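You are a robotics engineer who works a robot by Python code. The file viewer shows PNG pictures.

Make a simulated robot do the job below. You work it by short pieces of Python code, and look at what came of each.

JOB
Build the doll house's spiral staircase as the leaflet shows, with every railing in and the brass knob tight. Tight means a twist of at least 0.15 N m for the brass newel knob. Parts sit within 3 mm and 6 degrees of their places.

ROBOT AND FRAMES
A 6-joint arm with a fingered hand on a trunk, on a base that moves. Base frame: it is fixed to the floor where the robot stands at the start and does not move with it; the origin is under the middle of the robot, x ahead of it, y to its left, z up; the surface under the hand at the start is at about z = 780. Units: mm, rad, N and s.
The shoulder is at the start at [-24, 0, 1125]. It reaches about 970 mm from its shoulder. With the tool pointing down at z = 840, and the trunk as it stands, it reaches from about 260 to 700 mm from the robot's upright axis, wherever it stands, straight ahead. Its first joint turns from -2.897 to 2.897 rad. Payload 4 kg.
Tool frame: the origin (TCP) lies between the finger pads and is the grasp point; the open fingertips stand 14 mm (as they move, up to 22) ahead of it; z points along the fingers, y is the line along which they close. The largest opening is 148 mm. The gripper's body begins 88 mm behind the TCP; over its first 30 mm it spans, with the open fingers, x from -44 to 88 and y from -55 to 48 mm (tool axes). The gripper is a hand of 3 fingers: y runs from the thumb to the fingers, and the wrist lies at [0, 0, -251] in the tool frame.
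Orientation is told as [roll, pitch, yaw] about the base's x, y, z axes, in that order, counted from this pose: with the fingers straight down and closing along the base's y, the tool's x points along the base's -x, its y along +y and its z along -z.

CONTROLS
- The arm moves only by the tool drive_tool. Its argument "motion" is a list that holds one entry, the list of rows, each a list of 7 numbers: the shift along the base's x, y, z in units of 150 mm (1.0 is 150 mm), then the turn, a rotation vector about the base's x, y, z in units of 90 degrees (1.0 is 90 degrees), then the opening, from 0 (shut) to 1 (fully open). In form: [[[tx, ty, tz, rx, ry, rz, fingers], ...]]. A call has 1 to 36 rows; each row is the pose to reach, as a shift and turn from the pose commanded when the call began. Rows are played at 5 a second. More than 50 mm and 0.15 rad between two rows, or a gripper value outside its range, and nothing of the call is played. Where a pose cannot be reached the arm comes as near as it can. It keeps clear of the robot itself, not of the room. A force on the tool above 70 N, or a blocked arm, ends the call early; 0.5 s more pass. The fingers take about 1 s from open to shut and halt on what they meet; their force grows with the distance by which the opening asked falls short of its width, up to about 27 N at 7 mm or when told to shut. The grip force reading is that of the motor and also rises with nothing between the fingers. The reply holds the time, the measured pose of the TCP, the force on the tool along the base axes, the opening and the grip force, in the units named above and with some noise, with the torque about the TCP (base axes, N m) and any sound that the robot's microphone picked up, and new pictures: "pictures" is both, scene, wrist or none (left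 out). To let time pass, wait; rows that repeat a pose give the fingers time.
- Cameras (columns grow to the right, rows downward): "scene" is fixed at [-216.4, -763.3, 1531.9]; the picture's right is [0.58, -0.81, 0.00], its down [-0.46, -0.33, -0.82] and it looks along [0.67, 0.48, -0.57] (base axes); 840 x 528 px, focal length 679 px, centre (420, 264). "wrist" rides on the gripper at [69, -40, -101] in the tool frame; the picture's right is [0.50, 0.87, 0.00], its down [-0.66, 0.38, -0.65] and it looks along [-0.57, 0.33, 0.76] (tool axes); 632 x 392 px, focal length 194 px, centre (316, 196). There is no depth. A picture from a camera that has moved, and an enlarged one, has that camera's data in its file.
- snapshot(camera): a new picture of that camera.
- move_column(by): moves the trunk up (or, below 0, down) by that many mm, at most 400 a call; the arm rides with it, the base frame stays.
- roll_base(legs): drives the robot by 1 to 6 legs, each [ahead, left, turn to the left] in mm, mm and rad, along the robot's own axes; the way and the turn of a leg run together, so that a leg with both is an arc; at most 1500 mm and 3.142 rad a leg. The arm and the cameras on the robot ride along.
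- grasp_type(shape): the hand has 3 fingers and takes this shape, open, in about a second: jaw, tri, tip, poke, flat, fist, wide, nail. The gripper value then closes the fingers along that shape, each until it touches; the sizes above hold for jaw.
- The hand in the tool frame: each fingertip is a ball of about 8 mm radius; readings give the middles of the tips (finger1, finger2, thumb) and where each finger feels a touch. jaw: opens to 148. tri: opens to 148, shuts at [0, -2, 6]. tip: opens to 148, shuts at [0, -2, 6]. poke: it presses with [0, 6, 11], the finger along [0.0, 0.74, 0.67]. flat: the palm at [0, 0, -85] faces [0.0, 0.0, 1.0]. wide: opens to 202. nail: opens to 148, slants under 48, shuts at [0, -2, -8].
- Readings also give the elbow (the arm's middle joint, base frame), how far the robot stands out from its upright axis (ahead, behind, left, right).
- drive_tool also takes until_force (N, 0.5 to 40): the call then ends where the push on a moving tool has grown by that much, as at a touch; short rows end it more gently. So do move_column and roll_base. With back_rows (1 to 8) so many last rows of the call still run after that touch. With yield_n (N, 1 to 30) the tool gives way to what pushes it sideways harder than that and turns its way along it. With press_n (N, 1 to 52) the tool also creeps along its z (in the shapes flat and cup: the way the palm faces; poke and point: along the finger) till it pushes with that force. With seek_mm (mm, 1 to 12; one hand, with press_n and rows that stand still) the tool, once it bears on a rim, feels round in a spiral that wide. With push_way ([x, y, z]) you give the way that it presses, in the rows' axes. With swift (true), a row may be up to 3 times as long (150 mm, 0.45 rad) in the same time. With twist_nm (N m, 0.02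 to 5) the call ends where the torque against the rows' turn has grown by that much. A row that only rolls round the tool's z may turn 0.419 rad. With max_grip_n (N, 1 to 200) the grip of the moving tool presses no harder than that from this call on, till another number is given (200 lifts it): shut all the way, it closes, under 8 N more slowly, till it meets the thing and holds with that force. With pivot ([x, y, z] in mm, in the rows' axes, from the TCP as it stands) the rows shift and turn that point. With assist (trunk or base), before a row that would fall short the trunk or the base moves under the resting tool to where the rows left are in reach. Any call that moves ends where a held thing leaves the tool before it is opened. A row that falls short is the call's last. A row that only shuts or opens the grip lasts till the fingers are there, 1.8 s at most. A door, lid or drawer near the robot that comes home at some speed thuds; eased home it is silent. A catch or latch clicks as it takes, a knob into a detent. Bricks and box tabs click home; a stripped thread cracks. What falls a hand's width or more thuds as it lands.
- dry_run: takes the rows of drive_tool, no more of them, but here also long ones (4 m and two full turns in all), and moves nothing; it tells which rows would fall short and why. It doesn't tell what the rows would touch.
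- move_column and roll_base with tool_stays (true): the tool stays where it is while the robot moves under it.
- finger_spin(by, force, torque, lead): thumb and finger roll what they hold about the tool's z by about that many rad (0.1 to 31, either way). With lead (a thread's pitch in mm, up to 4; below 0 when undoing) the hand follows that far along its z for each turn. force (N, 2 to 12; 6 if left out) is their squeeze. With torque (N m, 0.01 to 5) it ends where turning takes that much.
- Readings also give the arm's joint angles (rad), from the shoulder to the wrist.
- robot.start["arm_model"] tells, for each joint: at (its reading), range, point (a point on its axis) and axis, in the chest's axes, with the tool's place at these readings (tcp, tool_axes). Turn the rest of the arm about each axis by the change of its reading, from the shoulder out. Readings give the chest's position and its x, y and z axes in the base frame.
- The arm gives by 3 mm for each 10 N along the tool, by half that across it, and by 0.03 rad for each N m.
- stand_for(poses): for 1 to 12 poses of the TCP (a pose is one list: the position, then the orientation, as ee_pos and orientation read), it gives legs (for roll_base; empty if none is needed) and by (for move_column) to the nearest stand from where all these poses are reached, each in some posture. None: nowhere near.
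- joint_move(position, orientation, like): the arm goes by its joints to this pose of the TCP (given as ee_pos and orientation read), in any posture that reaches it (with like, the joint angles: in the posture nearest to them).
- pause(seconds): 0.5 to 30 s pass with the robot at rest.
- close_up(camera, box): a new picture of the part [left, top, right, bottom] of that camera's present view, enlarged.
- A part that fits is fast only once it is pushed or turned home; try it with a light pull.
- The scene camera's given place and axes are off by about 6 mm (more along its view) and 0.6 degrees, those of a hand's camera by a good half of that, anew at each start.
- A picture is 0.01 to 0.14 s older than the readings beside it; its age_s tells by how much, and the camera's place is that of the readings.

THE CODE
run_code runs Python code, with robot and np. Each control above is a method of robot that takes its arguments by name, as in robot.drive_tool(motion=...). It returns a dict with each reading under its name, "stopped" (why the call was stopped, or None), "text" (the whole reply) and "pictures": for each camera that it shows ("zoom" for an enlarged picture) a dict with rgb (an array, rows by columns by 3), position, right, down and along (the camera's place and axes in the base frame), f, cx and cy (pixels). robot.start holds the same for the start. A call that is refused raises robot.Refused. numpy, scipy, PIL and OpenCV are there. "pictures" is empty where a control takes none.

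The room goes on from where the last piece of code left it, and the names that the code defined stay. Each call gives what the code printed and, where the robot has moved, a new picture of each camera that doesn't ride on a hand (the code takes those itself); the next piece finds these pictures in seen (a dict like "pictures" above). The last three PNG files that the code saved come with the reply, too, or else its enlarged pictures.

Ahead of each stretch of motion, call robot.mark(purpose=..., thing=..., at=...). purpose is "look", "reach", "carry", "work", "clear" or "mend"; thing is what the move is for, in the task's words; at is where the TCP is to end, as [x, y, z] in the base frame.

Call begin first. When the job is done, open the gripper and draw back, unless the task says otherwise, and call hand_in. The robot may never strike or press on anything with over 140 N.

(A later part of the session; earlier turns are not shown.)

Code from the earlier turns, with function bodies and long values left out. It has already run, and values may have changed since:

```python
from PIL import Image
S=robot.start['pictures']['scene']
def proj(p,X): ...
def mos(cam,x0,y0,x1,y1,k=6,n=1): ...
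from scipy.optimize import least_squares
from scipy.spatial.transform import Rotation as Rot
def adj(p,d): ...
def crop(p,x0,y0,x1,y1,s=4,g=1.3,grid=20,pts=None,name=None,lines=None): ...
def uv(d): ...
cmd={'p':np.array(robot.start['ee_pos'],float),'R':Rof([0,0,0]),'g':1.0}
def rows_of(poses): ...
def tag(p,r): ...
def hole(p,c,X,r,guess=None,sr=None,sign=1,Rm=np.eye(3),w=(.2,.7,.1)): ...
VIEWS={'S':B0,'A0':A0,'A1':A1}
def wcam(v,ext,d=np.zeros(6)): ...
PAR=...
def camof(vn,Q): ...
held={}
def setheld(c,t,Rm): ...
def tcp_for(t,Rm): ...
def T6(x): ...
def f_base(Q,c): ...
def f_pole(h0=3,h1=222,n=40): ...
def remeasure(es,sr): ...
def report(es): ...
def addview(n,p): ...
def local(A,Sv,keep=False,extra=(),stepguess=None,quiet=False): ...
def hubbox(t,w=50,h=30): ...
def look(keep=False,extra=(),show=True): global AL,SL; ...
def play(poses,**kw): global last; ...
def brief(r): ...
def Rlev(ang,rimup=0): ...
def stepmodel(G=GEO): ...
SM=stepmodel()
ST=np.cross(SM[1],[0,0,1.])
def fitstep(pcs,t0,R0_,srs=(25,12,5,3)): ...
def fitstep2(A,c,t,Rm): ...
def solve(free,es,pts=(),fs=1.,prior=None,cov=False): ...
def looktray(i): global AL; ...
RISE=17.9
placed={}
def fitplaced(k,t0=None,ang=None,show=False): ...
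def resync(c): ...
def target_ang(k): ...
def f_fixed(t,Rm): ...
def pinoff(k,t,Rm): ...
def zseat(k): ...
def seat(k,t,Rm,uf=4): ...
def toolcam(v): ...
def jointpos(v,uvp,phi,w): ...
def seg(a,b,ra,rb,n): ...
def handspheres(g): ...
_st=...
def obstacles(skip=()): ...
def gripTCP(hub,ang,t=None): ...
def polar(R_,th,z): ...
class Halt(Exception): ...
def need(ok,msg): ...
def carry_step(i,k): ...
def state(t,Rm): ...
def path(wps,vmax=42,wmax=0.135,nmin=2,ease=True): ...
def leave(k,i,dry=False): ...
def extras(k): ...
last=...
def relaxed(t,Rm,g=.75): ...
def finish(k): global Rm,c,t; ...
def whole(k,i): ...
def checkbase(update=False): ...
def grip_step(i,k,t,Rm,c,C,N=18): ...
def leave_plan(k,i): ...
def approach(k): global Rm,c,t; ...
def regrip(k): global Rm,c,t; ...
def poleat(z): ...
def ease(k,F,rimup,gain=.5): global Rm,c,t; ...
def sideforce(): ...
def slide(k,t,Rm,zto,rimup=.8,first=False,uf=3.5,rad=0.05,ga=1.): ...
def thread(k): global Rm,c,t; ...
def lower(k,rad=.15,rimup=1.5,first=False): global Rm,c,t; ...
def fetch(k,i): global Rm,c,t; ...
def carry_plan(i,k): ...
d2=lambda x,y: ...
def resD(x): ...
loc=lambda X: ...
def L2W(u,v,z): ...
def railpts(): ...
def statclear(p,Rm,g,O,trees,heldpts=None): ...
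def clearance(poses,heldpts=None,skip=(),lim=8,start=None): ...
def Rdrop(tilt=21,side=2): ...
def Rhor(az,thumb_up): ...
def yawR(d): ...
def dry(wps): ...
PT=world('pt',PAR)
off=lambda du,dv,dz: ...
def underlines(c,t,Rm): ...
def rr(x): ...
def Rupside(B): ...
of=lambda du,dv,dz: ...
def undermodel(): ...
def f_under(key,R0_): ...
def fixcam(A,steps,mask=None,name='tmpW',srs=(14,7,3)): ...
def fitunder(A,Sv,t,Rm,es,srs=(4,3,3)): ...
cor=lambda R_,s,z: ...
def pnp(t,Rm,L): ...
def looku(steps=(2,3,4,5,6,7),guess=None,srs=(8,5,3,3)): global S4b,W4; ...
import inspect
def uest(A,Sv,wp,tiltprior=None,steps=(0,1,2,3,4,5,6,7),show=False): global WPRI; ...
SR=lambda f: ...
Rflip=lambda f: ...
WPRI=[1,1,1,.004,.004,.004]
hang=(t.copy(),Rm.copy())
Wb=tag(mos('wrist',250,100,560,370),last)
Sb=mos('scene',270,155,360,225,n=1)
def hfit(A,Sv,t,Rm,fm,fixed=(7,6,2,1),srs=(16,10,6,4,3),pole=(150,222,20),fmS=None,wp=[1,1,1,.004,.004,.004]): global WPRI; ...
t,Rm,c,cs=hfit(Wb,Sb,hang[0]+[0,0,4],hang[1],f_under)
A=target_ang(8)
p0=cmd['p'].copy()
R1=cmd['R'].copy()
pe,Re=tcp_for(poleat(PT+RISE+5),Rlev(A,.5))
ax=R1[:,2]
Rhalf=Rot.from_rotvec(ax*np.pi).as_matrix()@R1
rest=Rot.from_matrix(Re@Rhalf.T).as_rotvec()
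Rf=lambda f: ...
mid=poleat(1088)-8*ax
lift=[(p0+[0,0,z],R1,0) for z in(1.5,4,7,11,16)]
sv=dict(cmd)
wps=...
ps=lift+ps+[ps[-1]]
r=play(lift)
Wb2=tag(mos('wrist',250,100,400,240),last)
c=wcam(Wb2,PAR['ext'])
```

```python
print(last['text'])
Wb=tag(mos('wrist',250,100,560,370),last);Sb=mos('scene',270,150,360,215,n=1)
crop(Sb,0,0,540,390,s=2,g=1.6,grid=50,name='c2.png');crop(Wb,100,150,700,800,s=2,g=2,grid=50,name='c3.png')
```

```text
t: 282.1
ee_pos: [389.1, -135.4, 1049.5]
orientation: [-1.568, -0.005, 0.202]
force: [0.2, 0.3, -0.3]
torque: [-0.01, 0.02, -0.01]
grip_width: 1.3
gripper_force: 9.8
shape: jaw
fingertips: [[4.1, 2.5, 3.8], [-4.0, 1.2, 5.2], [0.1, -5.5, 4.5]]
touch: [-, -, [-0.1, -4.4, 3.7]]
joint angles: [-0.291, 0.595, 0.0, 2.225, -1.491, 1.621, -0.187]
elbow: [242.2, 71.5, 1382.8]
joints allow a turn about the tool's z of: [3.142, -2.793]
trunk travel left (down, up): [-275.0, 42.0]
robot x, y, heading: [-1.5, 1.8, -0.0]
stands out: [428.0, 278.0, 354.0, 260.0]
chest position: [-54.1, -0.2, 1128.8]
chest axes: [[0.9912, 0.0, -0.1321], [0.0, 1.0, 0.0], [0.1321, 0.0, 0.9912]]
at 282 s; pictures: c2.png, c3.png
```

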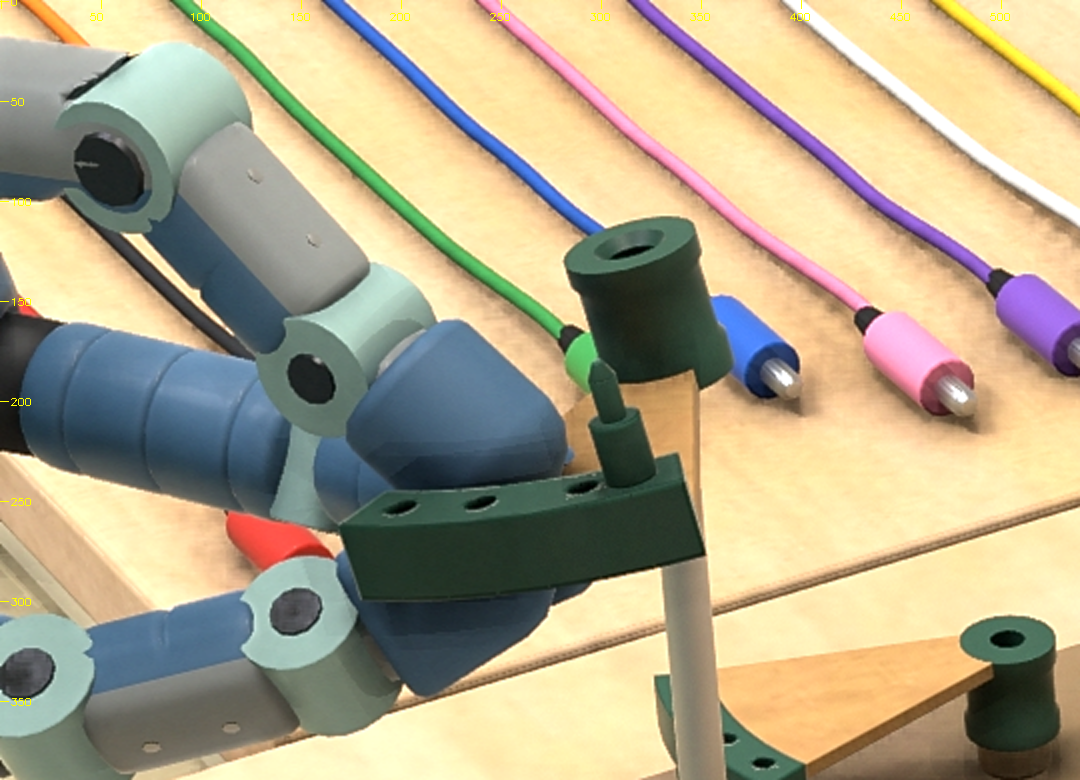

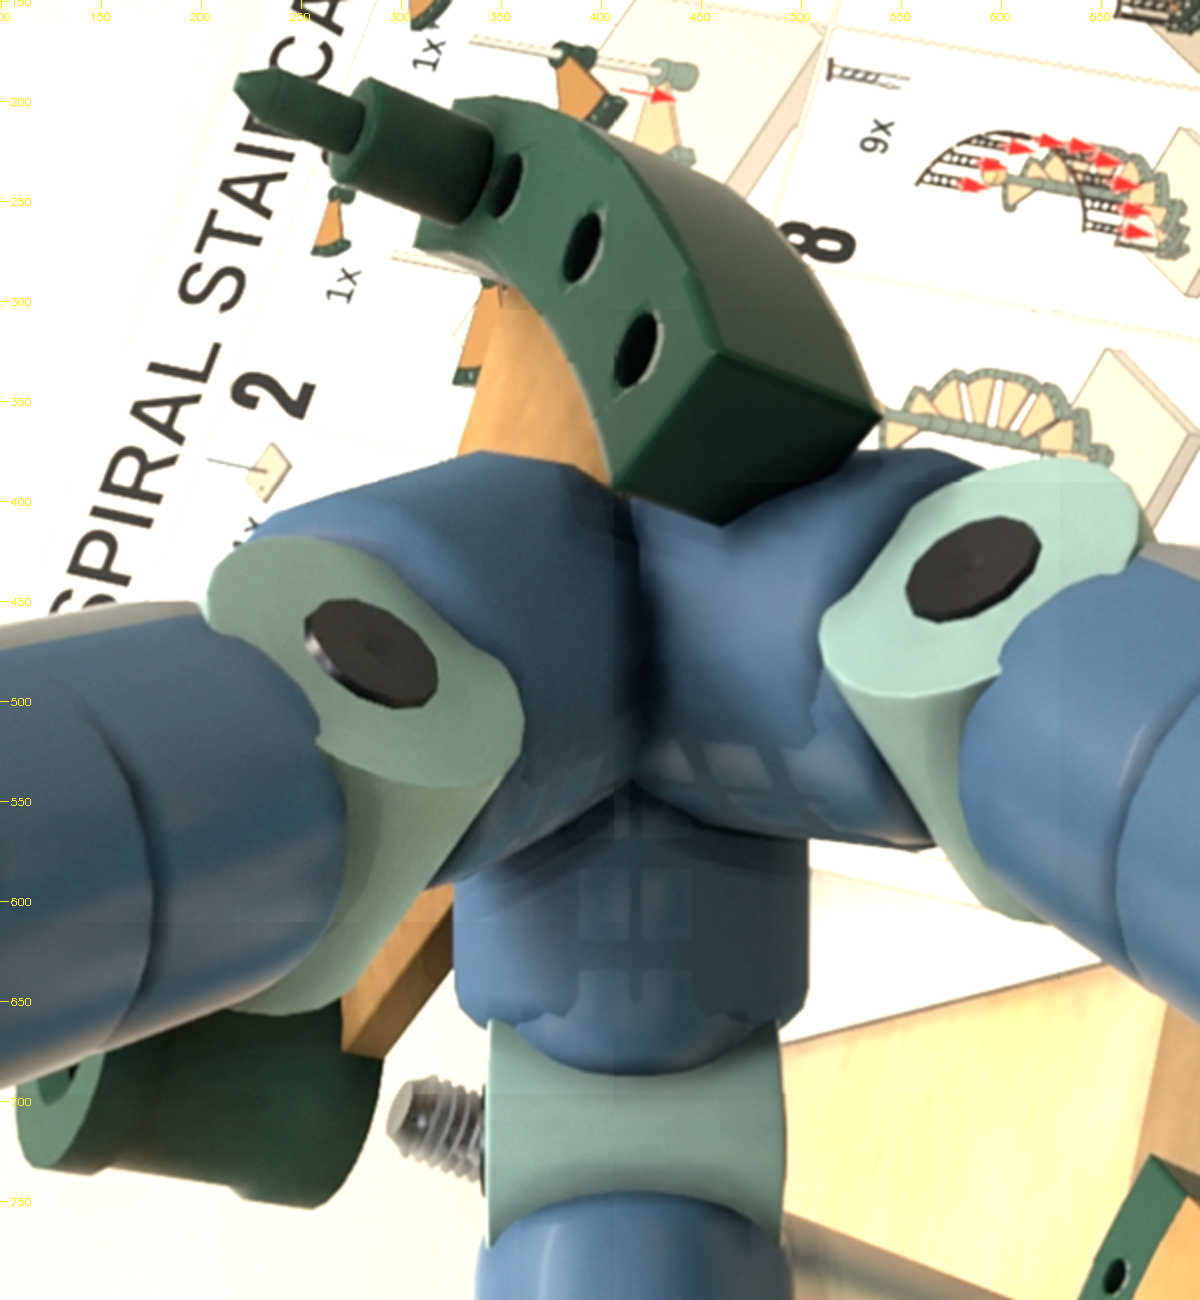

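```python
c=wcam(Wb,PAR['ext']);cs=adj(Sb,PAR['dS'])
o2=np.array([56.8*uv(h)+[0,0,-9.7] for h in(-9,4,15)]+[56.8*uv(-15)+[0,0,-24.9]]+[61.4*uv(21)+[0,0,-9.7],61.4*uv(21),52.3*uv(21)+[0,0,-9.7],52.3*uv(21)])
pw=np.array([[352,242],[391,273],[418.5,324],[217,193],[459,325],[539,357],[405,392],[460,411]])
o3=np.array([[0,0,-17.9]]+[56.8*uv(h)+[0,0,-9.7] for h in(-9,4,15)]+[56.8*uv(-15)+[0,0,-24.9]])
psn=np.array([[316,122],[291,243],[240,251.5],[200,253.5],[299,180]])
t,Rm=pnp(poleat(1050),Rupside(200),[(c,o2,pw),(cs,o3,psn)])
t,Rm,c,cs=hfit(Wb,Sb,t,Rm,f_under,srs=(10,6,4,3))
setheld(c,t,Rm)
print('step',t,t-poleat(t[2]),np.degrees(-Rm[:2,2]),np.degrees(np.arctan2(Rm[1,0],Rm[0,0]))%360,'tcp',c['tp'],'cmd',cmd['p']);print(held)
ft=(np.array(last['fingertips']+[last['touch'][2]])-held['t'])@held['R'];print(ft.round(1),'half width',(ft[:,0]*np.tan(np.radians(16.8))+3.97).round(1))
crop(Sb,0,0,540,390,s=2,g=1.6,grid=50,lines=underlines(cs,t,Rm),name='c2.png');crop(Wb,0,0,900,900,s=1,g=1.6,grid=100,lines=underlines(c,t,Rm),name='c3.png')
```

```text
[ 1.9  0.2  0.4 -0.6 -0.1 -1.2  0.1 -1.2 -3.3  0.8 -0.6 -0.8  1.7  1.1 27.3  8.5 -1.9  0.   1.  -1.1  0.5 -1.9  0.6 -1.6  0.1 -2.6]
  tmpW f_base 13/14 rms 0.74;  tmpW f_pole 29/29 rms 0.26;  tmpW f_fixed 46/78 rms 0.61;  tmpW f_fixed 16/24 rms 0.69;  tmpW f_fixed 41/55 rms 0.87;  tmpW f_fixed 32/42 rms 0.68;  tmpW f_under 60/70 rms 0.60;  tmpS f_under 93/120 rms 0.67;
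  dW [ 0.1764  0.4037 -0.2908 -0.0018 -0.0005 -0.0032]
step [ 427.92496858 -133.92947048 1049.6300289 ] [-0.04063453 -0.54123697  0.        ] [-2.09061006 13.68478671] 206.64250802698427 tcp [ 389.27642505 -134.99631432 1049.20922291] cmd [ 390.18070849 -135.52127702 1049.09234108]
{'t': array([-38.0994283 ,  -0.22989011,   6.58831267]), 'R': array([[ 0.96154979,  0.2741391 ,  0.01642422],
       [-0.08174448,  0.22860126,  0.97008211],
       [ 0.26218284, -0.93412484,  0.24222086]]), 'g': 0}
[[39.6 14.8  2.7]
 [32.3 11.   1.6]
 [36.6 11.2 -5. ]
 [36.1 12.2 -4.1]] half width [15.9 13.7 15.  14.9]
at 282 s; pictures: c2.png, c3.png
```

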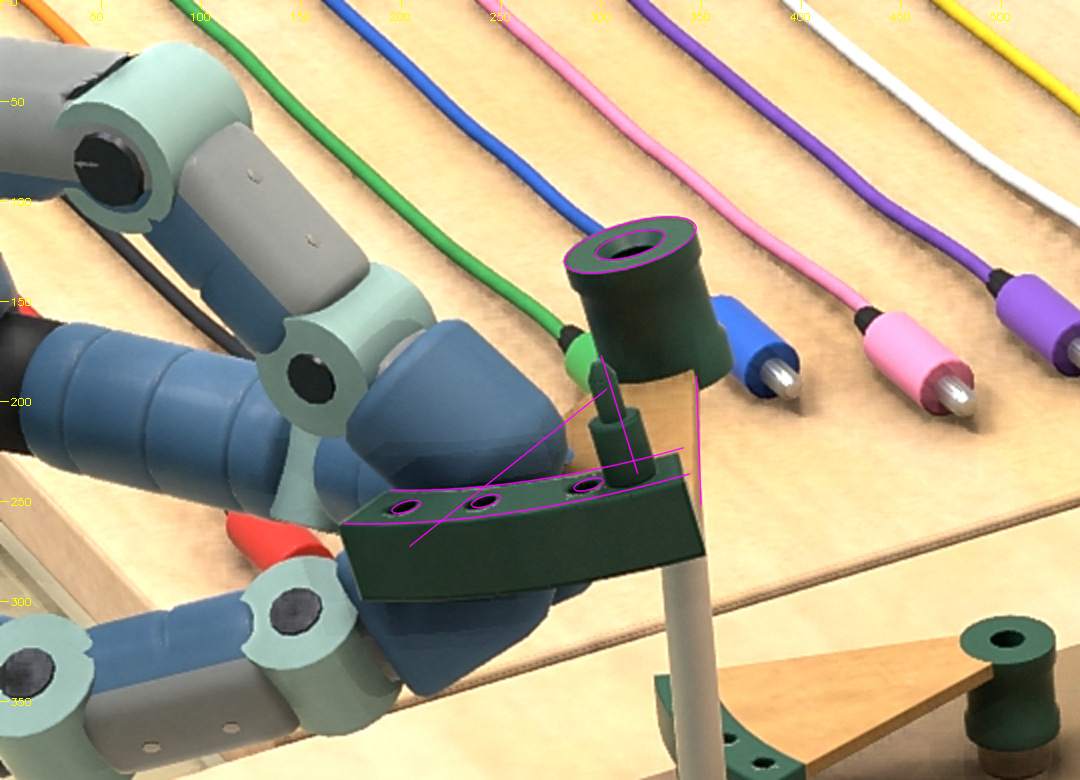

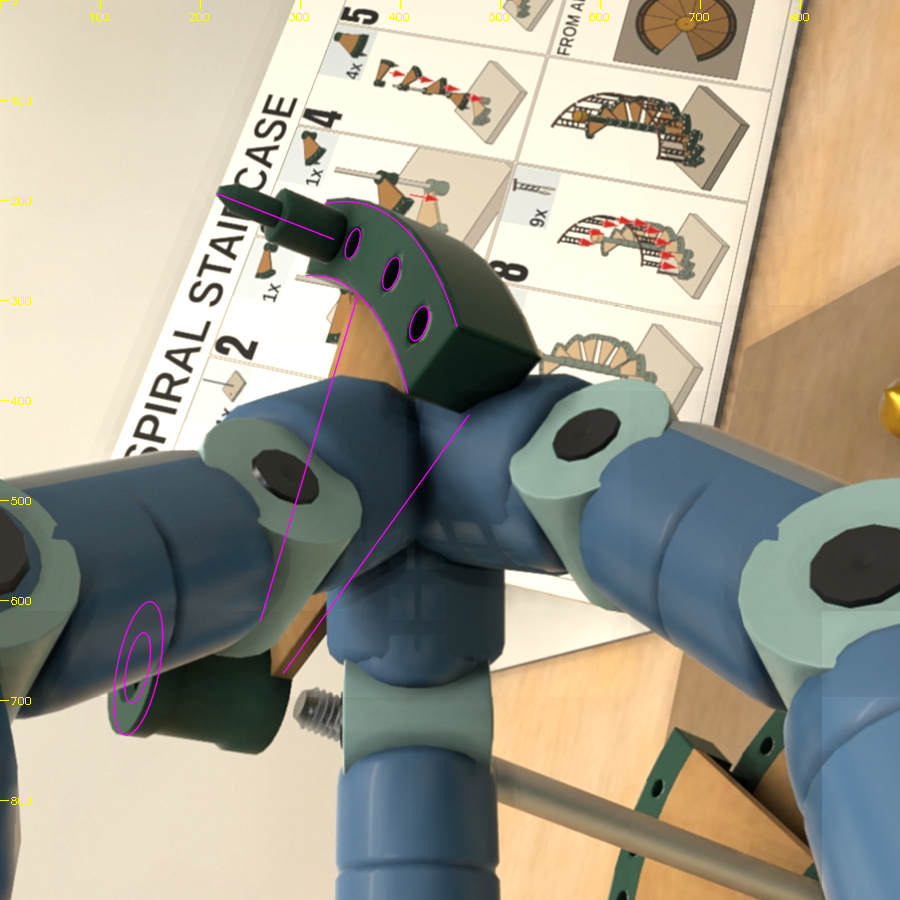

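```python
resync(c);p0=cmd['p'].copy();R1=cmd['R'].copy()
def flipplan(A):
    pe,Re=tcp_for(poleat(PT+RISE+5),Rlev(A,.5))
    ax=R1[:,2];Rhalf=Rot.from_rotvec(ax*np.pi).as_matrix()@R1;rest=Rot.from_matrix(Re@Rhalf.T).as_rotvec()
    Rf=lambda f:Rot.from_rotvec(rest*f).as_matrix()@Rot.from_rotvec(ax*np.pi*f).as_matrix()@R1
    mid=poleat(1092)-8*ax
    wps=[(p0+[0,0,10],Rf(.02),0),(p0+[0,0,24],Rf(.1),0),(p0*.62+mid*.38+[0,0,20],Rf(.3),0),(mid,Rf(.52),0),(pe*.7+mid*.3+[0,0,14],Rf(.78),0),(pe+[0,0,9],Rf(.96),0),(pe,Re,0)]
    ps=path(wps,vmax=26,wmax=.125);return ps,pe,Re,np.degrees(rest)
for A in(353.6,345,338):
    ps,pe,Re,rest=flipplan(A)
    print(A,len(ps),pe.round(1),rest.round(1),clearance(ps,_st,lim=14))
    print(robot.dry_run(motion=[rows_of(ps+[(pe+[0,0,-30],Re,0),(pe+[0,0,-100],Re,0)])])['text'][:300].split('fingertips')[0])
```

```text
353.6 29 [ 464.6 -121.5 1067.8] [-13.8  -3.7  -2.1] {('pole', 'tip'): (13.1, 0), ('pole', 'held'): (6.8, 28)}
every row is in reach

345 29 [ 466.1 -127.1 1067.8] [-14.   -2.6 -10.6] {('pole', 'tip'): (13.0, 0), ('pole', 'held'): (6.8, 28)}
every row is in reach

338 28 [ 466.7 -131.8 1067.8] [-14.2  -1.8 -17.6] {('pole', 'tip'): (13.0, 0), ('pole', 'held'): (6.8, 27)}
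every row is in reach
at 282 s; pictures: scene
```

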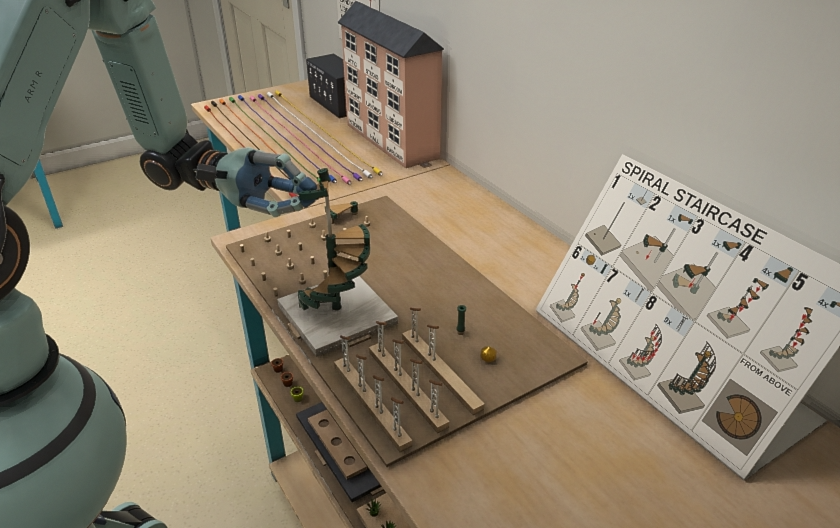

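```python
A=353.6;ps,pe,Re,rest=flipplan(A)
robot.mark(purpose='mend',thing='dropped step',at=list(map(float,pe)))
ft0=np.array(last['fingertips'])
r=play(ps[:8]);print(brief(r),r['fingertips'],r.get('touch'))
Wb2=tag(mos('wrist',270,120,376,186),last);c2=wcam(Wb2,PAR['ext']);tt,RR=c2['tp']+c2['tR']@held['t'],c2['tR']@held['R']
dv=[]
for h in(4,15):
    X=tt+RR@(56.8*uv(h)+[0,0,-9.7]);u,sc=hole(Wb2,c2,X,1.77,Rm=RR,sr=10);dv.append(u-proj(c2,X))
print(np.round(dv,1))
crop(Wb2,0,0,636,396,s=1,g=1.6,grid=100,lines=underlines(c2,tt,RR),name='c1.png')
if not r['stopped'] and np.abs(np.array(r['fingertips'])-ft0).max()<.3:
    r=play(ps[8:]+[ps[-1]]);print(brief(r),r['fingertips'],r.get('touch'))
    Wb=tag(mos('wrist',250,100,560,370),last);Sb=mos('scene',305,140,385,200,n=1)
    c=wcam(Wb,PAR['ext']);tt,RR=c['tp']+c['tR']@held['t'],c['tR']@held['R']
    crop(Sb,0,0,480,360,s=2,g=1.6,grid=50,pts=proj(adj(Sb,PAR['dS']),SM[0]@RR.T+tt),name='c2.png');crop(Wb,0,0,900,900,s=1,g=1.6,grid=100,lines=underlines(c,tt,RR),name='c3.png')
```

```text
t=284.1 ee_pos=[400.3, -132.4, 1082.5] force=[-0.5, -0.2, -0.1] torque=[-0.01, -0.02, 0.01] grip_width=1.3 gripper_force=10.1 [[4.1, 2.5, 3.8], [-4.0, 1.2, 5.2], [0.1, -5.5, 4.5]] [None, None, [0.2, -4.0, 4.4]]
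[[-0.4  0.8]
 [-0.9  1.8]]
t=288.5 ee_pos=[465.8, -120.4, 1067.2] force=[0.6, -0.5, 0.1] torque=[0.01, -0.03, 0.02] grip_width=1.3 gripper_force=10.4 [[4.1, 2.5, 3.8], [-4.0, 1.2, 5.2], [0.1, -5.5, 4.5]] [None, None, [-0.5, -4.2, 4.5]]
at 289 s; pictures: scene, c1.png, c2.png, c3.png
```

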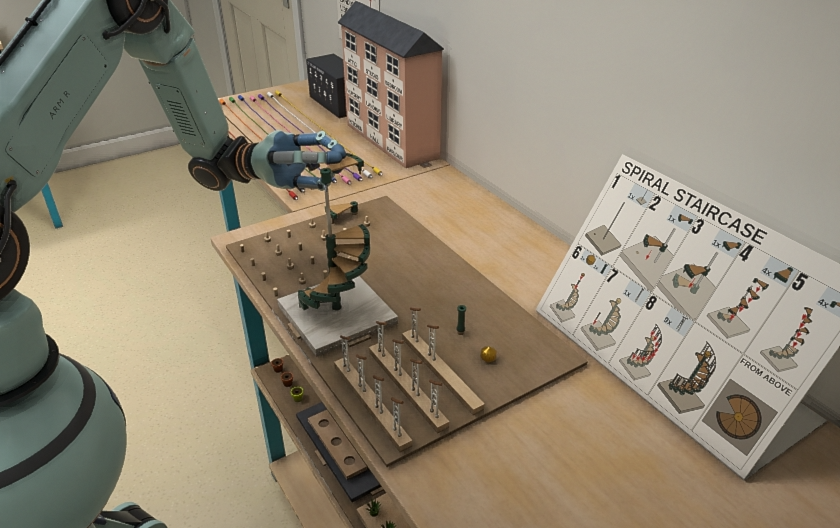

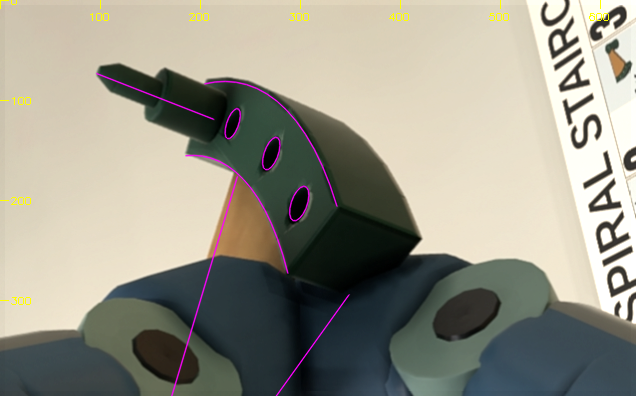

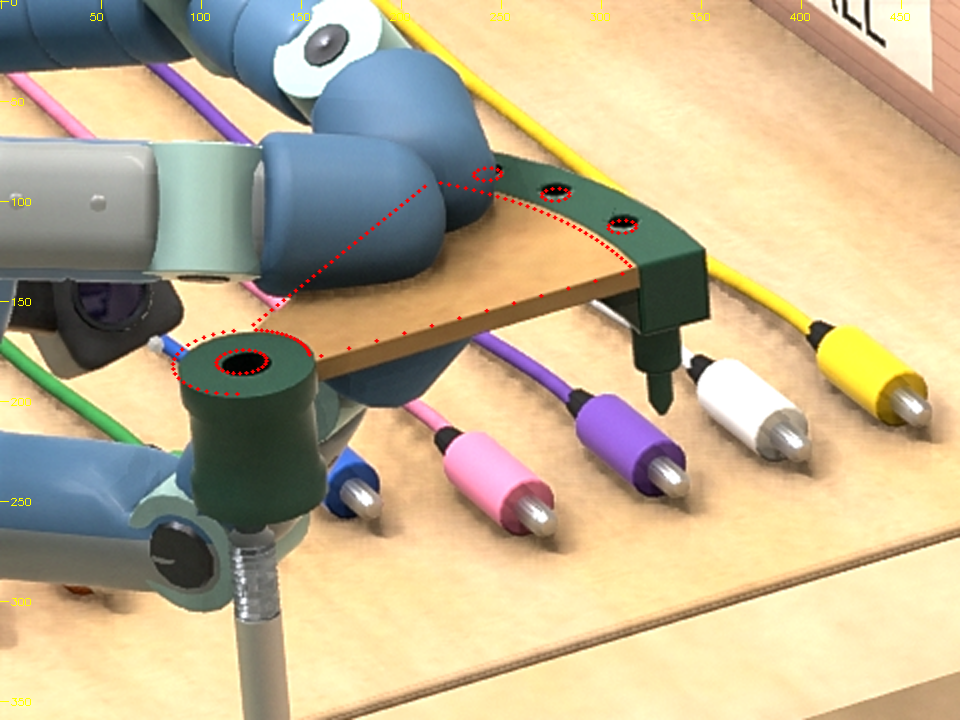

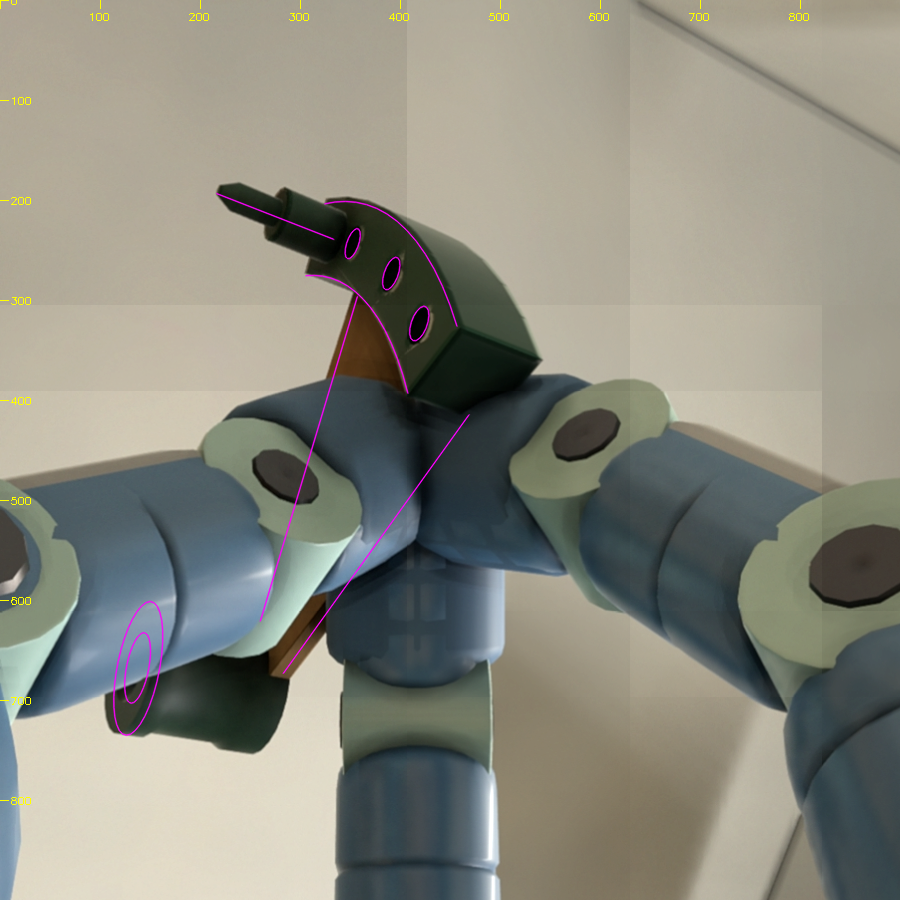

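```python
Wb=tag(mos('wrist',20,20,350,330),last);Sb=mos('scene',305,140,385,200,n=2)
c=wcam(Wb,PAR['ext']);tt,RR=c['tp']+c['tR']@held['t'],c['tR']@held['R']
pts=np.vstack([proj(c,SM[0]@placed[j][1].T+placed[j][0]) for j in range(8)]+[proj(c,f_base(PAR,c)[0])])
im=crop(Wb,0,0,1980,1860,s=1,g=1.8,grid=100,lines=underlines(c,tt,RR)+[proj(c,np.array([poleat(z) for z in(810,PT)]))],pts=pts)
Image.fromarray(im).resize((1320,1240),Image.LANCZOS).save('c1.png')
```

```text
at 289 s; pictures: c1.png
```

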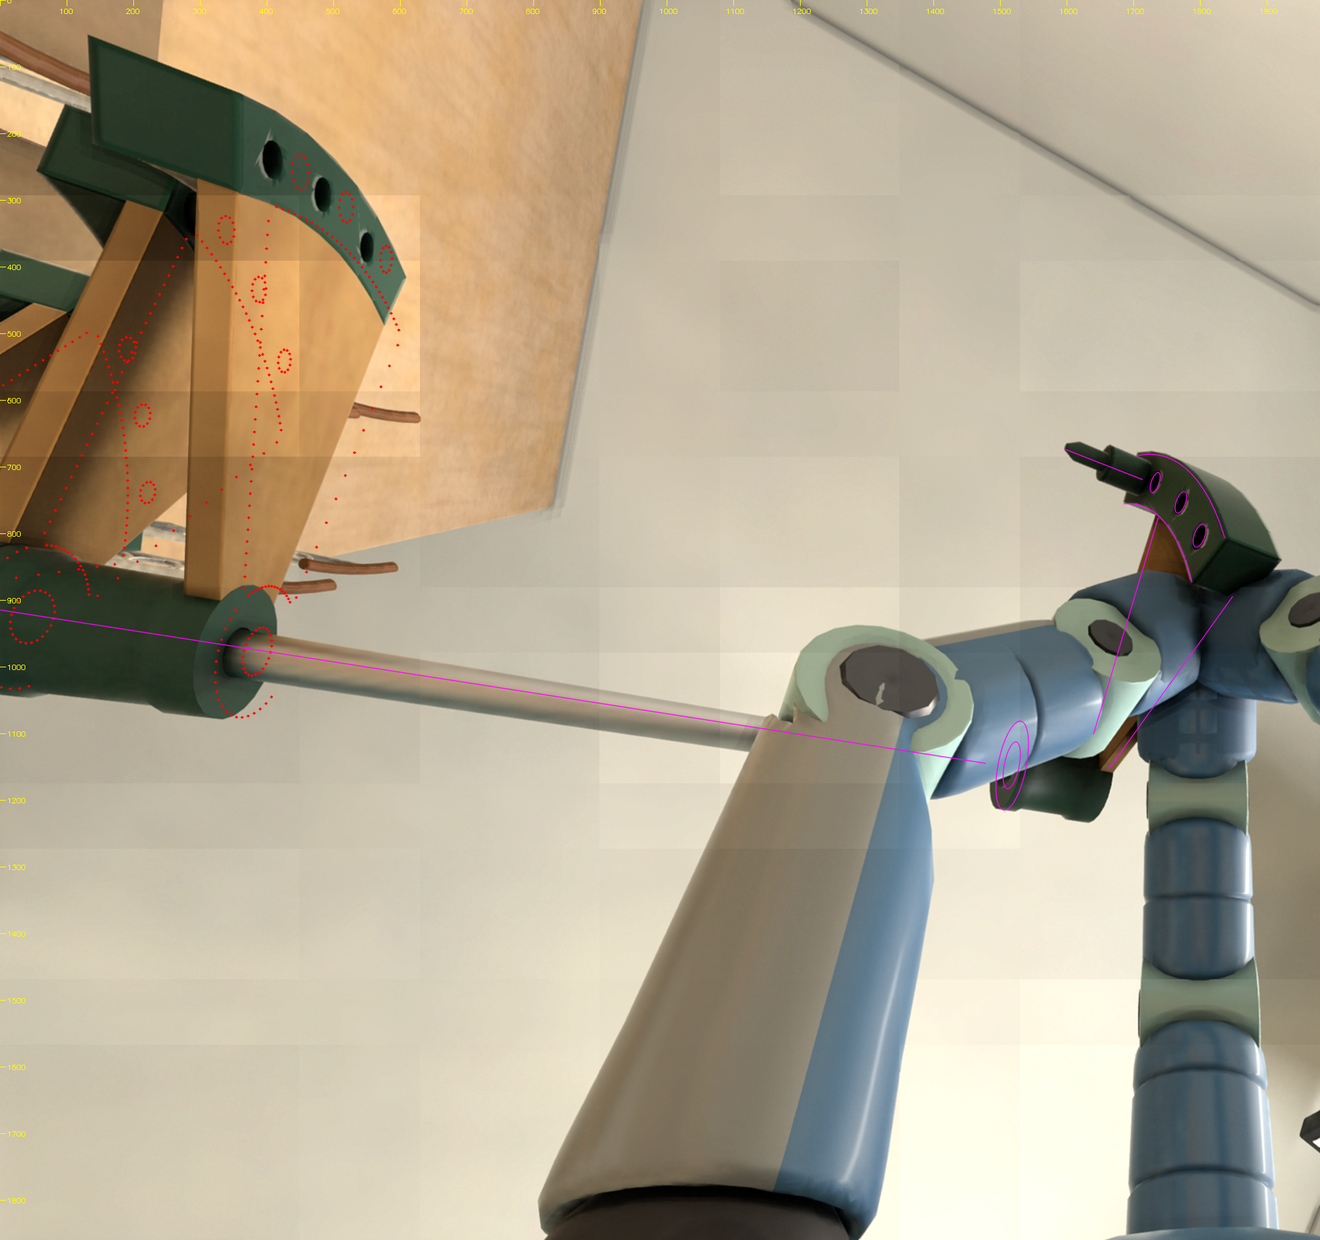

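```python
def f_top(key,R0_):
    def f(Q,c):
        x=Q[key];Rm=Rot.from_rotvec(x[3:]).as_matrix()@R0_;return SM[0]@Rm.T+x[:3],SM[1]@Rm.T,ST@Rm.T,SM[2]
    return f
def f_sil(key,R0_):
    """silhouettes of hub flanges, pin and spacer; rim outer top and bottom edges; hub bottom circle"""
    def f(Q,c):
        x=Q[key];Rm=Rot.from_rotvec(x[3:]).as_matrix()@R0_;t=x[:3];ax=Rm[:,2];X=[];N=[];T=[]
        for ctr,r_,zs in(((0,0,0),8.35,(-.8,-1.5,-2.2,-15.7,-16.4,-17.1)),(56.8*uv(-15),PINR[0],(-11,-12.5,-14,-15.5,-17)),(56.8*uv(-15),PINR[1],(-19,-20,-21,-22))):
            p=t+Rm@np.array(ctr,float);e=np.cross(p-c['position'],ax);e/=np.linalg.norm(e)
            for z in zs:
                for s in(-1,1): X.append(p+ax*z+s*r_*e);N.append(s*e);T.append(ax)
        for a_ in np.arange(0,360,12):
            for z in(0,-17.9): X.append(t+Rm@(8.35*uv(a_)+[0,0,z]));N.append(Rm@uv(a_));T.append(Rm@uv(a_+90))
        for a_ in np.linspace(-19,19,16): X.append(t+Rm@(61.4*uv(a_)));N.append(Rm@uv(a_));T.append(Rm@uv(a_+90))
        for s in(-1,1):
            for z in np.linspace(-1.5,-8.2,5): X.append(t+Rm@(61.4*uv(21*s)+[0,0,z]));N.append(Rm@uv(21*s+45*s));T.append(ax)
        return np.array(X),np.array(N),np.array(T),np.full(len(X),-1)
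    return f
PINR=[2.9,1.55]
def hfit2(A,Sv,t,Rm,fW=(f_under,f_sil),fS=(f_top,f_sil),fixed=(7,),srs=(16,10,6,4,3),pole=(150,222,20),wp=[1,1,1,.004,.004,.004],d0=None,base=False):
    global WPRI
    WPRI=wp
    addview('tmpW',A);PAR['tmpH']=np.r_[t,0,0,0];addview('tmpS',Sv)
    if d0 is not None: PAR['dtmpW']=np.array(d0,float)
    mk=lambda v,f:dict(v=v,f=f,mask=None,sig=1.)
    es=[mk('tmpW',f) for f in([f_base] if base else [])+[f_pole(*pole)]+[f_fixed(*placed[j]) for j in fixed]]+[mk('tmpW',f('tmpH',Rm)) for f in fW]+[mk('tmpS',f('tmpH',Rm)) for f in fS]
    for sr in srs: remeasure(es,sr);sd=solve(['dtmpW','tmpH'],es,fs=max(1,sr/4))
    report(es);x=PAR.pop('tmpH');t,Rm=x[:3],Rot.from_rotvec(x[3:]).as_matrix()@Rm;c=camof('tmpW',PAR);cs=camof('tmpS',PAR);c['d']=PAR['dtmpW'].copy();print('  dW',PAR['dtmpW'].round(4),'sd',sd['tmpH'].round(3));del VIEWS['tmpS'],VIEWS['tmpW'],PAR['dtmpW']
    WPRI=[.6,.6,.6,.0015,.0015,.0015]
    b=t-17.9*Rm[:,2];print('  bottom-pole',(b-poleat(b[2]))[:2].round(2),'z-PT',round(b[2]-PT,2),'rimup',np.degrees(Rm[2,0]).round(2),'roll',np.degrees(Rm[2,1]).round(2),'ang',np.degrees(np.arctan2(Rm[1,0],Rm[0,0])).round(2)%360)
    return t,Rm,c,cs
t8,R8=placed[7];X8=np.array([t8+R8@(56.8*uv(h)) for h in(15,4,-9)]+[t8]);p8=np.array([[408,239],[483,292],[550,369],[353,977]])
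fq=least_squares(lambda d:np.r_[(proj(wcam(Wb,PAR['ext'],d),X8)-p8).ravel()/3,d/[1,1,1,.004,.004,.004]],np.zeros(6),x_scale='jac');print(fq.x,fq.fun.round(1))
c=wcam(Wb,PAR['ext'],fq.x)
t,Rm,c,cs=hfit2(Wb,Sb,c['tp']+c['tR']@held['t'],c['tR']@held['R'],d0=fq.x,srs=(10,6,4,3,3))
PAR['tmpH']=np.r_[t,0,0,0];sil=lambda cc:f_sil('tmpH',Rm)({'tmpH':np.r_[t,0,0,0]},cc)[0]
crop(Sb,0,0,480,360,s=2,g=1.6,grid=50,pts=np.vstack([proj(cs,SM[0]@Rm.T+t),proj(cs,sil(cs))]),name='c2.png')
crop(Wb,1400,600,1980,1300,s=2,g=2.2,grid=100,lines=underlines(c,t,Rm),pts=proj(c,sil(c)),name='c3.png');PAR.pop('tmpH')
crop(Wb,0,0,1200,1200,s=1,g=1.6,grid=100,lines=[proj(c,np.array([poleat(z) for z in(900,PT)]))],pts=proj(c,SM[0]@R8.T+t8),name='c1.png');
```

```text
[-0.95965111 -1.15332355  1.25712609 -0.00383653 -0.000955   -0.00322468] [ 0.7 -0.5  0.2  0.1 -0.6  1.4 -0.4 -0.7 -1.  -1.2  1.3 -1.  -0.2 -0.8]
  tmpW f_pole 29/29 rms 0.48;  tmpW f_fixed 94/103 rms 0.64;  tmpW f_under 59/71 rms 0.82;  tmpW f_sil 50/58 rms 0.62;  tmpS f_top 112/129 rms 0.51;  tmpS f_sil 85/91 rms 0.71;
  dW [-0.2429 -1.8992  1.3029  0.0017 -0.0007 -0.0179] sd [0.071 0.079 0.042 0.002 0.001 0.002]
Traceback (most recent call last):
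  File "code113", line 37, in <module>
    t,Rm,c,cs=hfit2(Wb,Sb,c['tp']+c['tR']@held['t'],c['tR']@held['R'],d0=fq.x,srs=(10,6,4,3,3))
              ~~~~~^^^^^^^^^^^^^^^^^^^^^^^^^^^^^^^^^^^^^^^^^^^^^^^^^^^^^^^^^^^^^^^^^^^^^^^^^^^^
  File "code113", line 32, in hfit2
    b=t-17.9*Rm[:,2];print('  bottom-pole',(b-poleat(b[2]))[:2].round(2),'z-PT',round(b[2]-PT,2),'rimup',np.degrees(Rm[2,0]).round(2),'roll',np.degrees(Rm[2,1]).round(2),'ang',np.degrees(np.arctan2(Rm[1,0],Rm[0,0])).round(2)%360)
                                                                                ~~~~~^^^^^^^^^^^
TypeError: type numpy.ndarray doesn't define __round__ method
at 289 s; pictures: none, as the robot has not moved
```

```python
print(PT);PZ=float(PT[2])
exec(inspect.getsource(hfit2).replace('b[2]-PT','b[2]-PZ'))
c=wcam(Wb,PAR['ext'],fq.x);g0=(c['tp']+c['tR']@held['t'],c['tR']@held['R'])
hfit2(Wb,Sb,*g0,d0=fq.x,srs=(10,6,4,3,3),wp=[.3,.3,.3,.0005,.0005,.0005])
t,Rm,c,cs=hfit2(Wb,Sb,*g0,d0=fq.x,srs=(10,6,4,3,3))
sil=lambda cc:f_sil('tmpH',Rm)({'tmpH':np.r_[t,0,0,0]},cc)[0]
crop(Sb,0,0,480,360,s=2,g=1.6,grid=50,pts=np.vstack([proj(cs,SM[0]@Rm.T+t),proj(cs,sil(cs))]),lines=[proj(cs,np.array([poleat(z) for z in(1000,PZ)]))],name='c2.png')
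crop(Wb,1400,600,1980,1300,s=2,g=2.2,grid=100,lines=underlines(c,t,Rm),pts=proj(c,sil(c)),name='c3.png')
crop(Wb,0,0,1200,1200,s=1,g=1.6,grid=100,lines=[proj(c,np.array([poleat(z) for z in(900,PZ)]))],pts=proj(c,SM[0]@R8.T+t8),name='c1.png');
```

```text
[ 427.74631987 -133.49092326 1045.38362045]
  tmpW f_pole 29/29 rms 0.42;  tmpW f_fixed 75/81 rms 0.48;  tmpW f_under 43/67 rms 0.67;  tmpW f_sil 52/68 rms 0.78;  tmpS f_top 125/127 rms 0.38;  tmpS f_sil 86/90 rms 0.61;
  dW [-0.3313 -1.1238  1.1887  0.0002  0.0007  0.0001] sd [0.06  0.065 0.038 0.002 0.001 0.001]
  bottom-pole [ 1.53 -0.6 ] z-PT 4.34 rimup 1.49 roll 0.11 ang 354.09
  tmpW f_pole 29/29 rms 0.48;  tmpW f_fixed 94/103 rms 0.64;  tmpW f_under 59/71 rms 0.82;  tmpW f_sil 50/58 rms 0.62;  tmpS f_top 112/129 rms 0.51;  tmpS f_sil 85/91 rms 0.71;
  dW [-0.2429 -1.8992  1.3029  0.0017 -0.0007 -0.0179] sd [0.071 0.079 0.042 0.002 0.001 0.002]
  bottom-pole [ 1.54 -0.58] z-PT 4.31 rimup 1.31 roll -0.15 ang 353.68
at 289 s; pictures: c2.png, c3.png, c1.png
```

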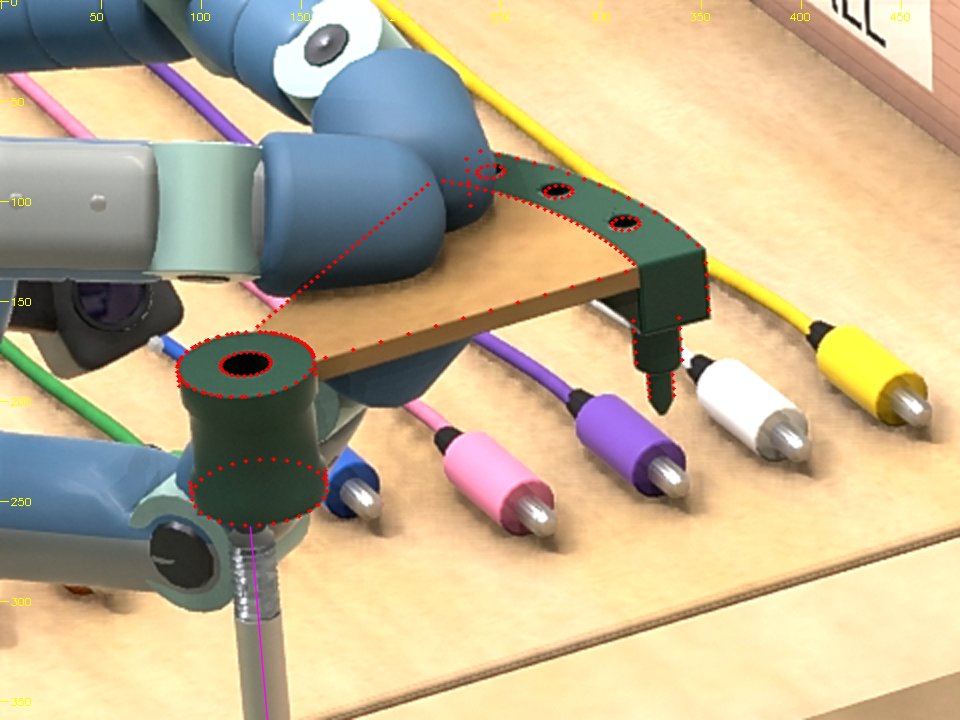

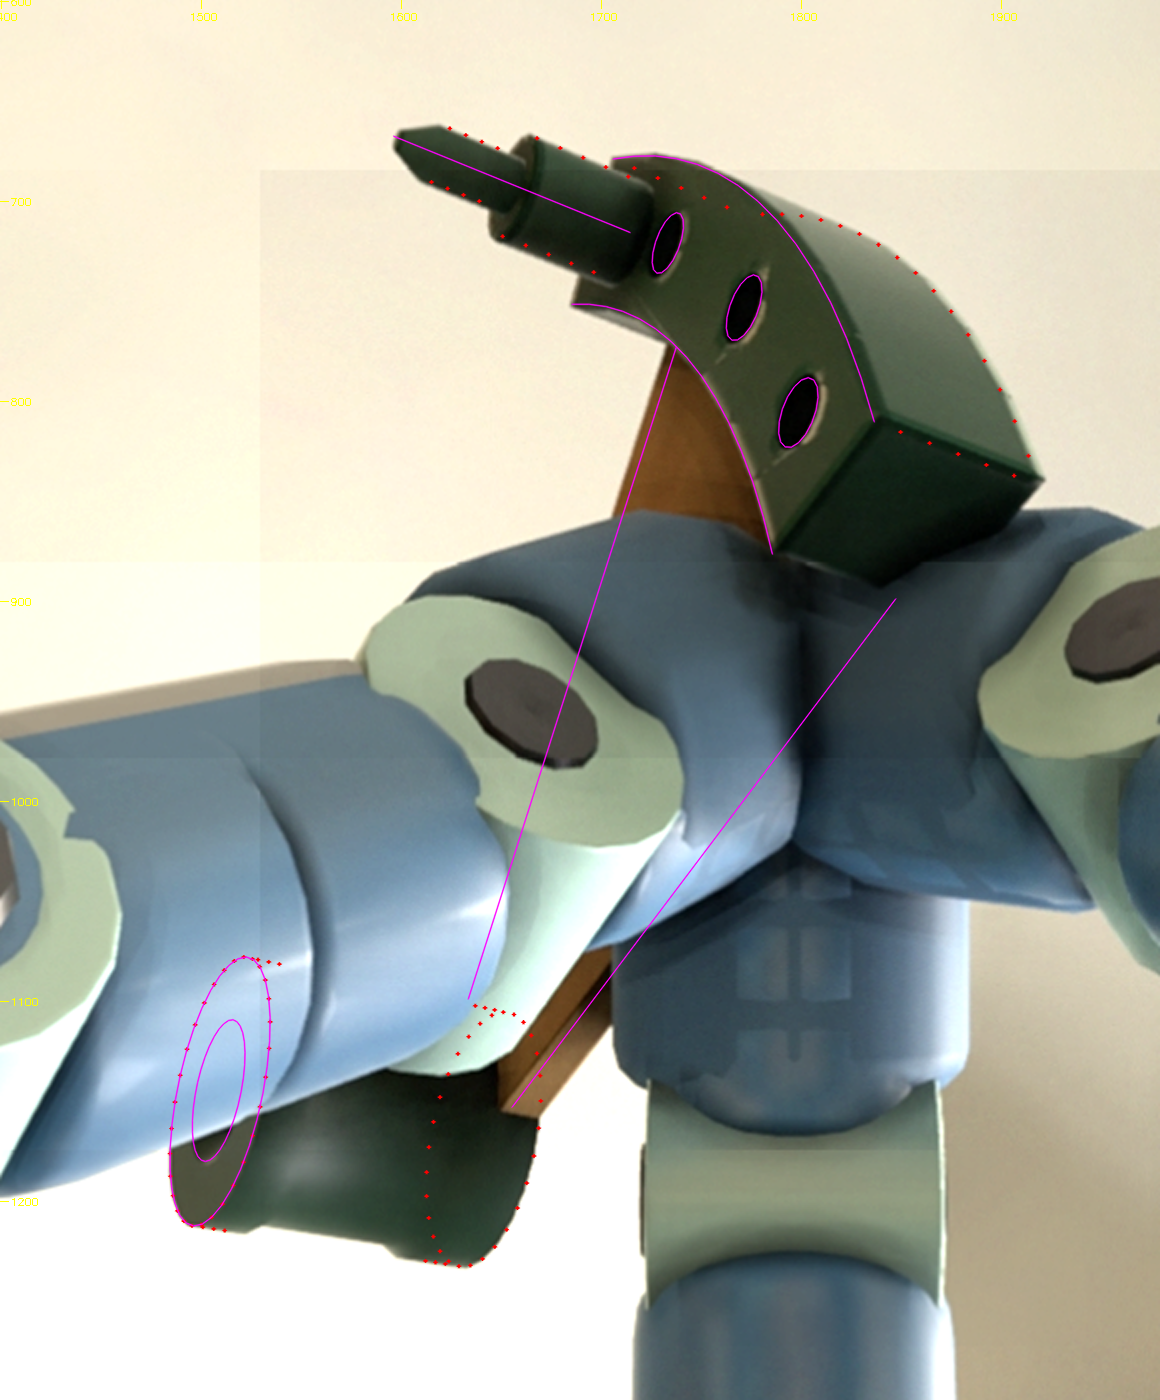

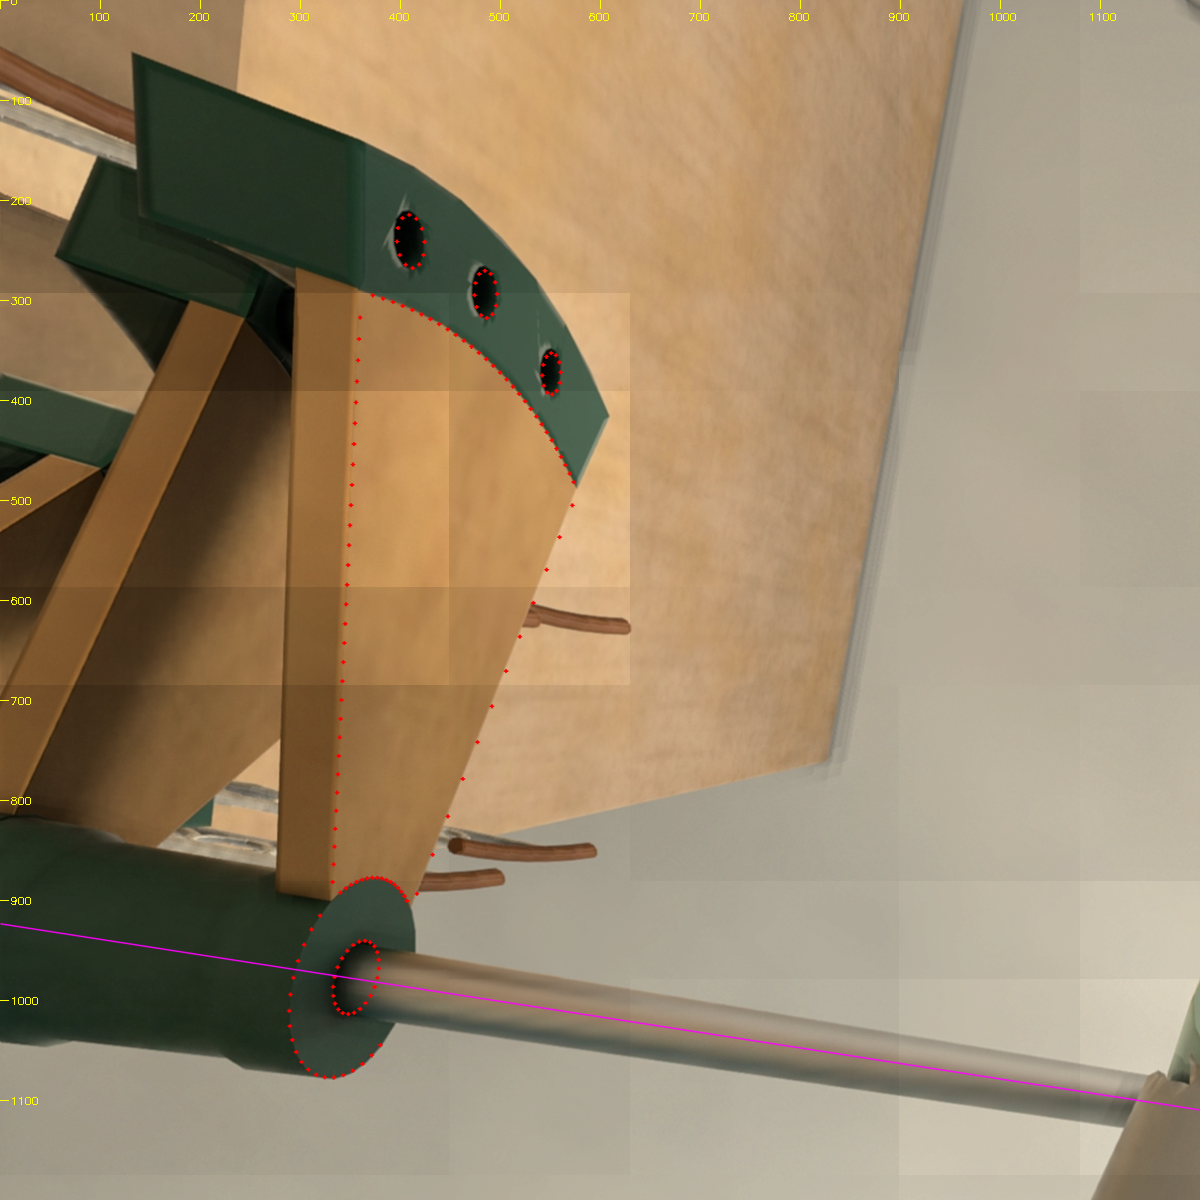

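```python
resync(c);setheld(c,t,Rm)
p0=cmd['p'].copy();R1=cmd['R'].copy();d=np.array([-1.4,.55,-3.9])
r=play([(p0+d*[.7,.7,.4],R1,0),(p0+d*[1,1,.85],R1,0),(p0+d,R1,0),(p0+d,R1,0)]);print(brief(r),r['fingertips'])
def looks(show=True):
    global Wb,Sb
    Wb=tag(mos('wrist',20,20,350,250),last);u=proj(S,cmd['p']);Sb=mos('scene',int(u[0]-40),int(u[1]-20),int(u[0]+40),int(u[1]+40),n=2)
    tl,Rl=held['t'],held['R'];d0=np.r_[cmd['p']-Wb['tp'],0,0,0]
    c=wcam(Wb,PAR['ext'],d0)
    o=hfit2(Wb,Sb,c['tp']+c['tR']@tl,c['tR']@Rl,d0=d0,srs=(24,14,8,5,3,3));t,Rm,c,cs=o
    sil=lambda cc:f_sil('tmpH',Rm)({'tmpH':np.r_[t,0,0,0]},cc)[0]
    crop(Sb,0,0,480,360,s=2,g=1.6,grid=50,pts=np.vstack([proj(cs,SM[0]@Rm.T+t),proj(cs,sil(cs))]),lines=[proj(cs,np.array([poleat(z) for z in(1000,PZ)]))],name='c2.png')
    im=crop(Wb,0,0,1980,1380,s=1,g=1.8,grid=100,lines=underlines(c,t,Rm)+[proj(c,np.array([poleat(z) for z in(900,PZ)]))],pts=proj(c,SM[0]@R8.T+t8));Image.fromarray(im).resize((990,690),Image.LANCZOS).save('c1.png')
    return t,Rm,c
t,Rm,c=looks()
```

```text
t=289.4 ee_pos=[464.2, -121.1, 1063.8] force=[-0.3, 0.7, -0.6] torque=[-0.01, 0.0, 0.0] grip_width=1.3 gripper_force=9.9 [[4.1, 2.5, 3.8], [-4.0, 1.2, 5.2], [0.1, -5.5, 4.5]]
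  tmpW f_pole 27/27 rms 0.52;  tmpW f_fixed 94/107 rms 0.65;  tmpW f_under 57/69 rms 0.81;  tmpW f_sil 49/56 rms 0.62;  tmpS f_top 118/125 rms 0.60;  tmpS f_sil 88/93 rms 0.67;
  dW [ 0.1977 -0.5999  0.2467  0.0013 -0.0012 -0.0171] sd [0.071 0.078 0.043 0.002 0.001 0.002]
  bottom-pole [ 0.33 -0.03] z-PT -0.06 rimup 1.22 roll -0.17 ang 353.73
at 289 s; pictures: scene, c2.png, c1.png
```

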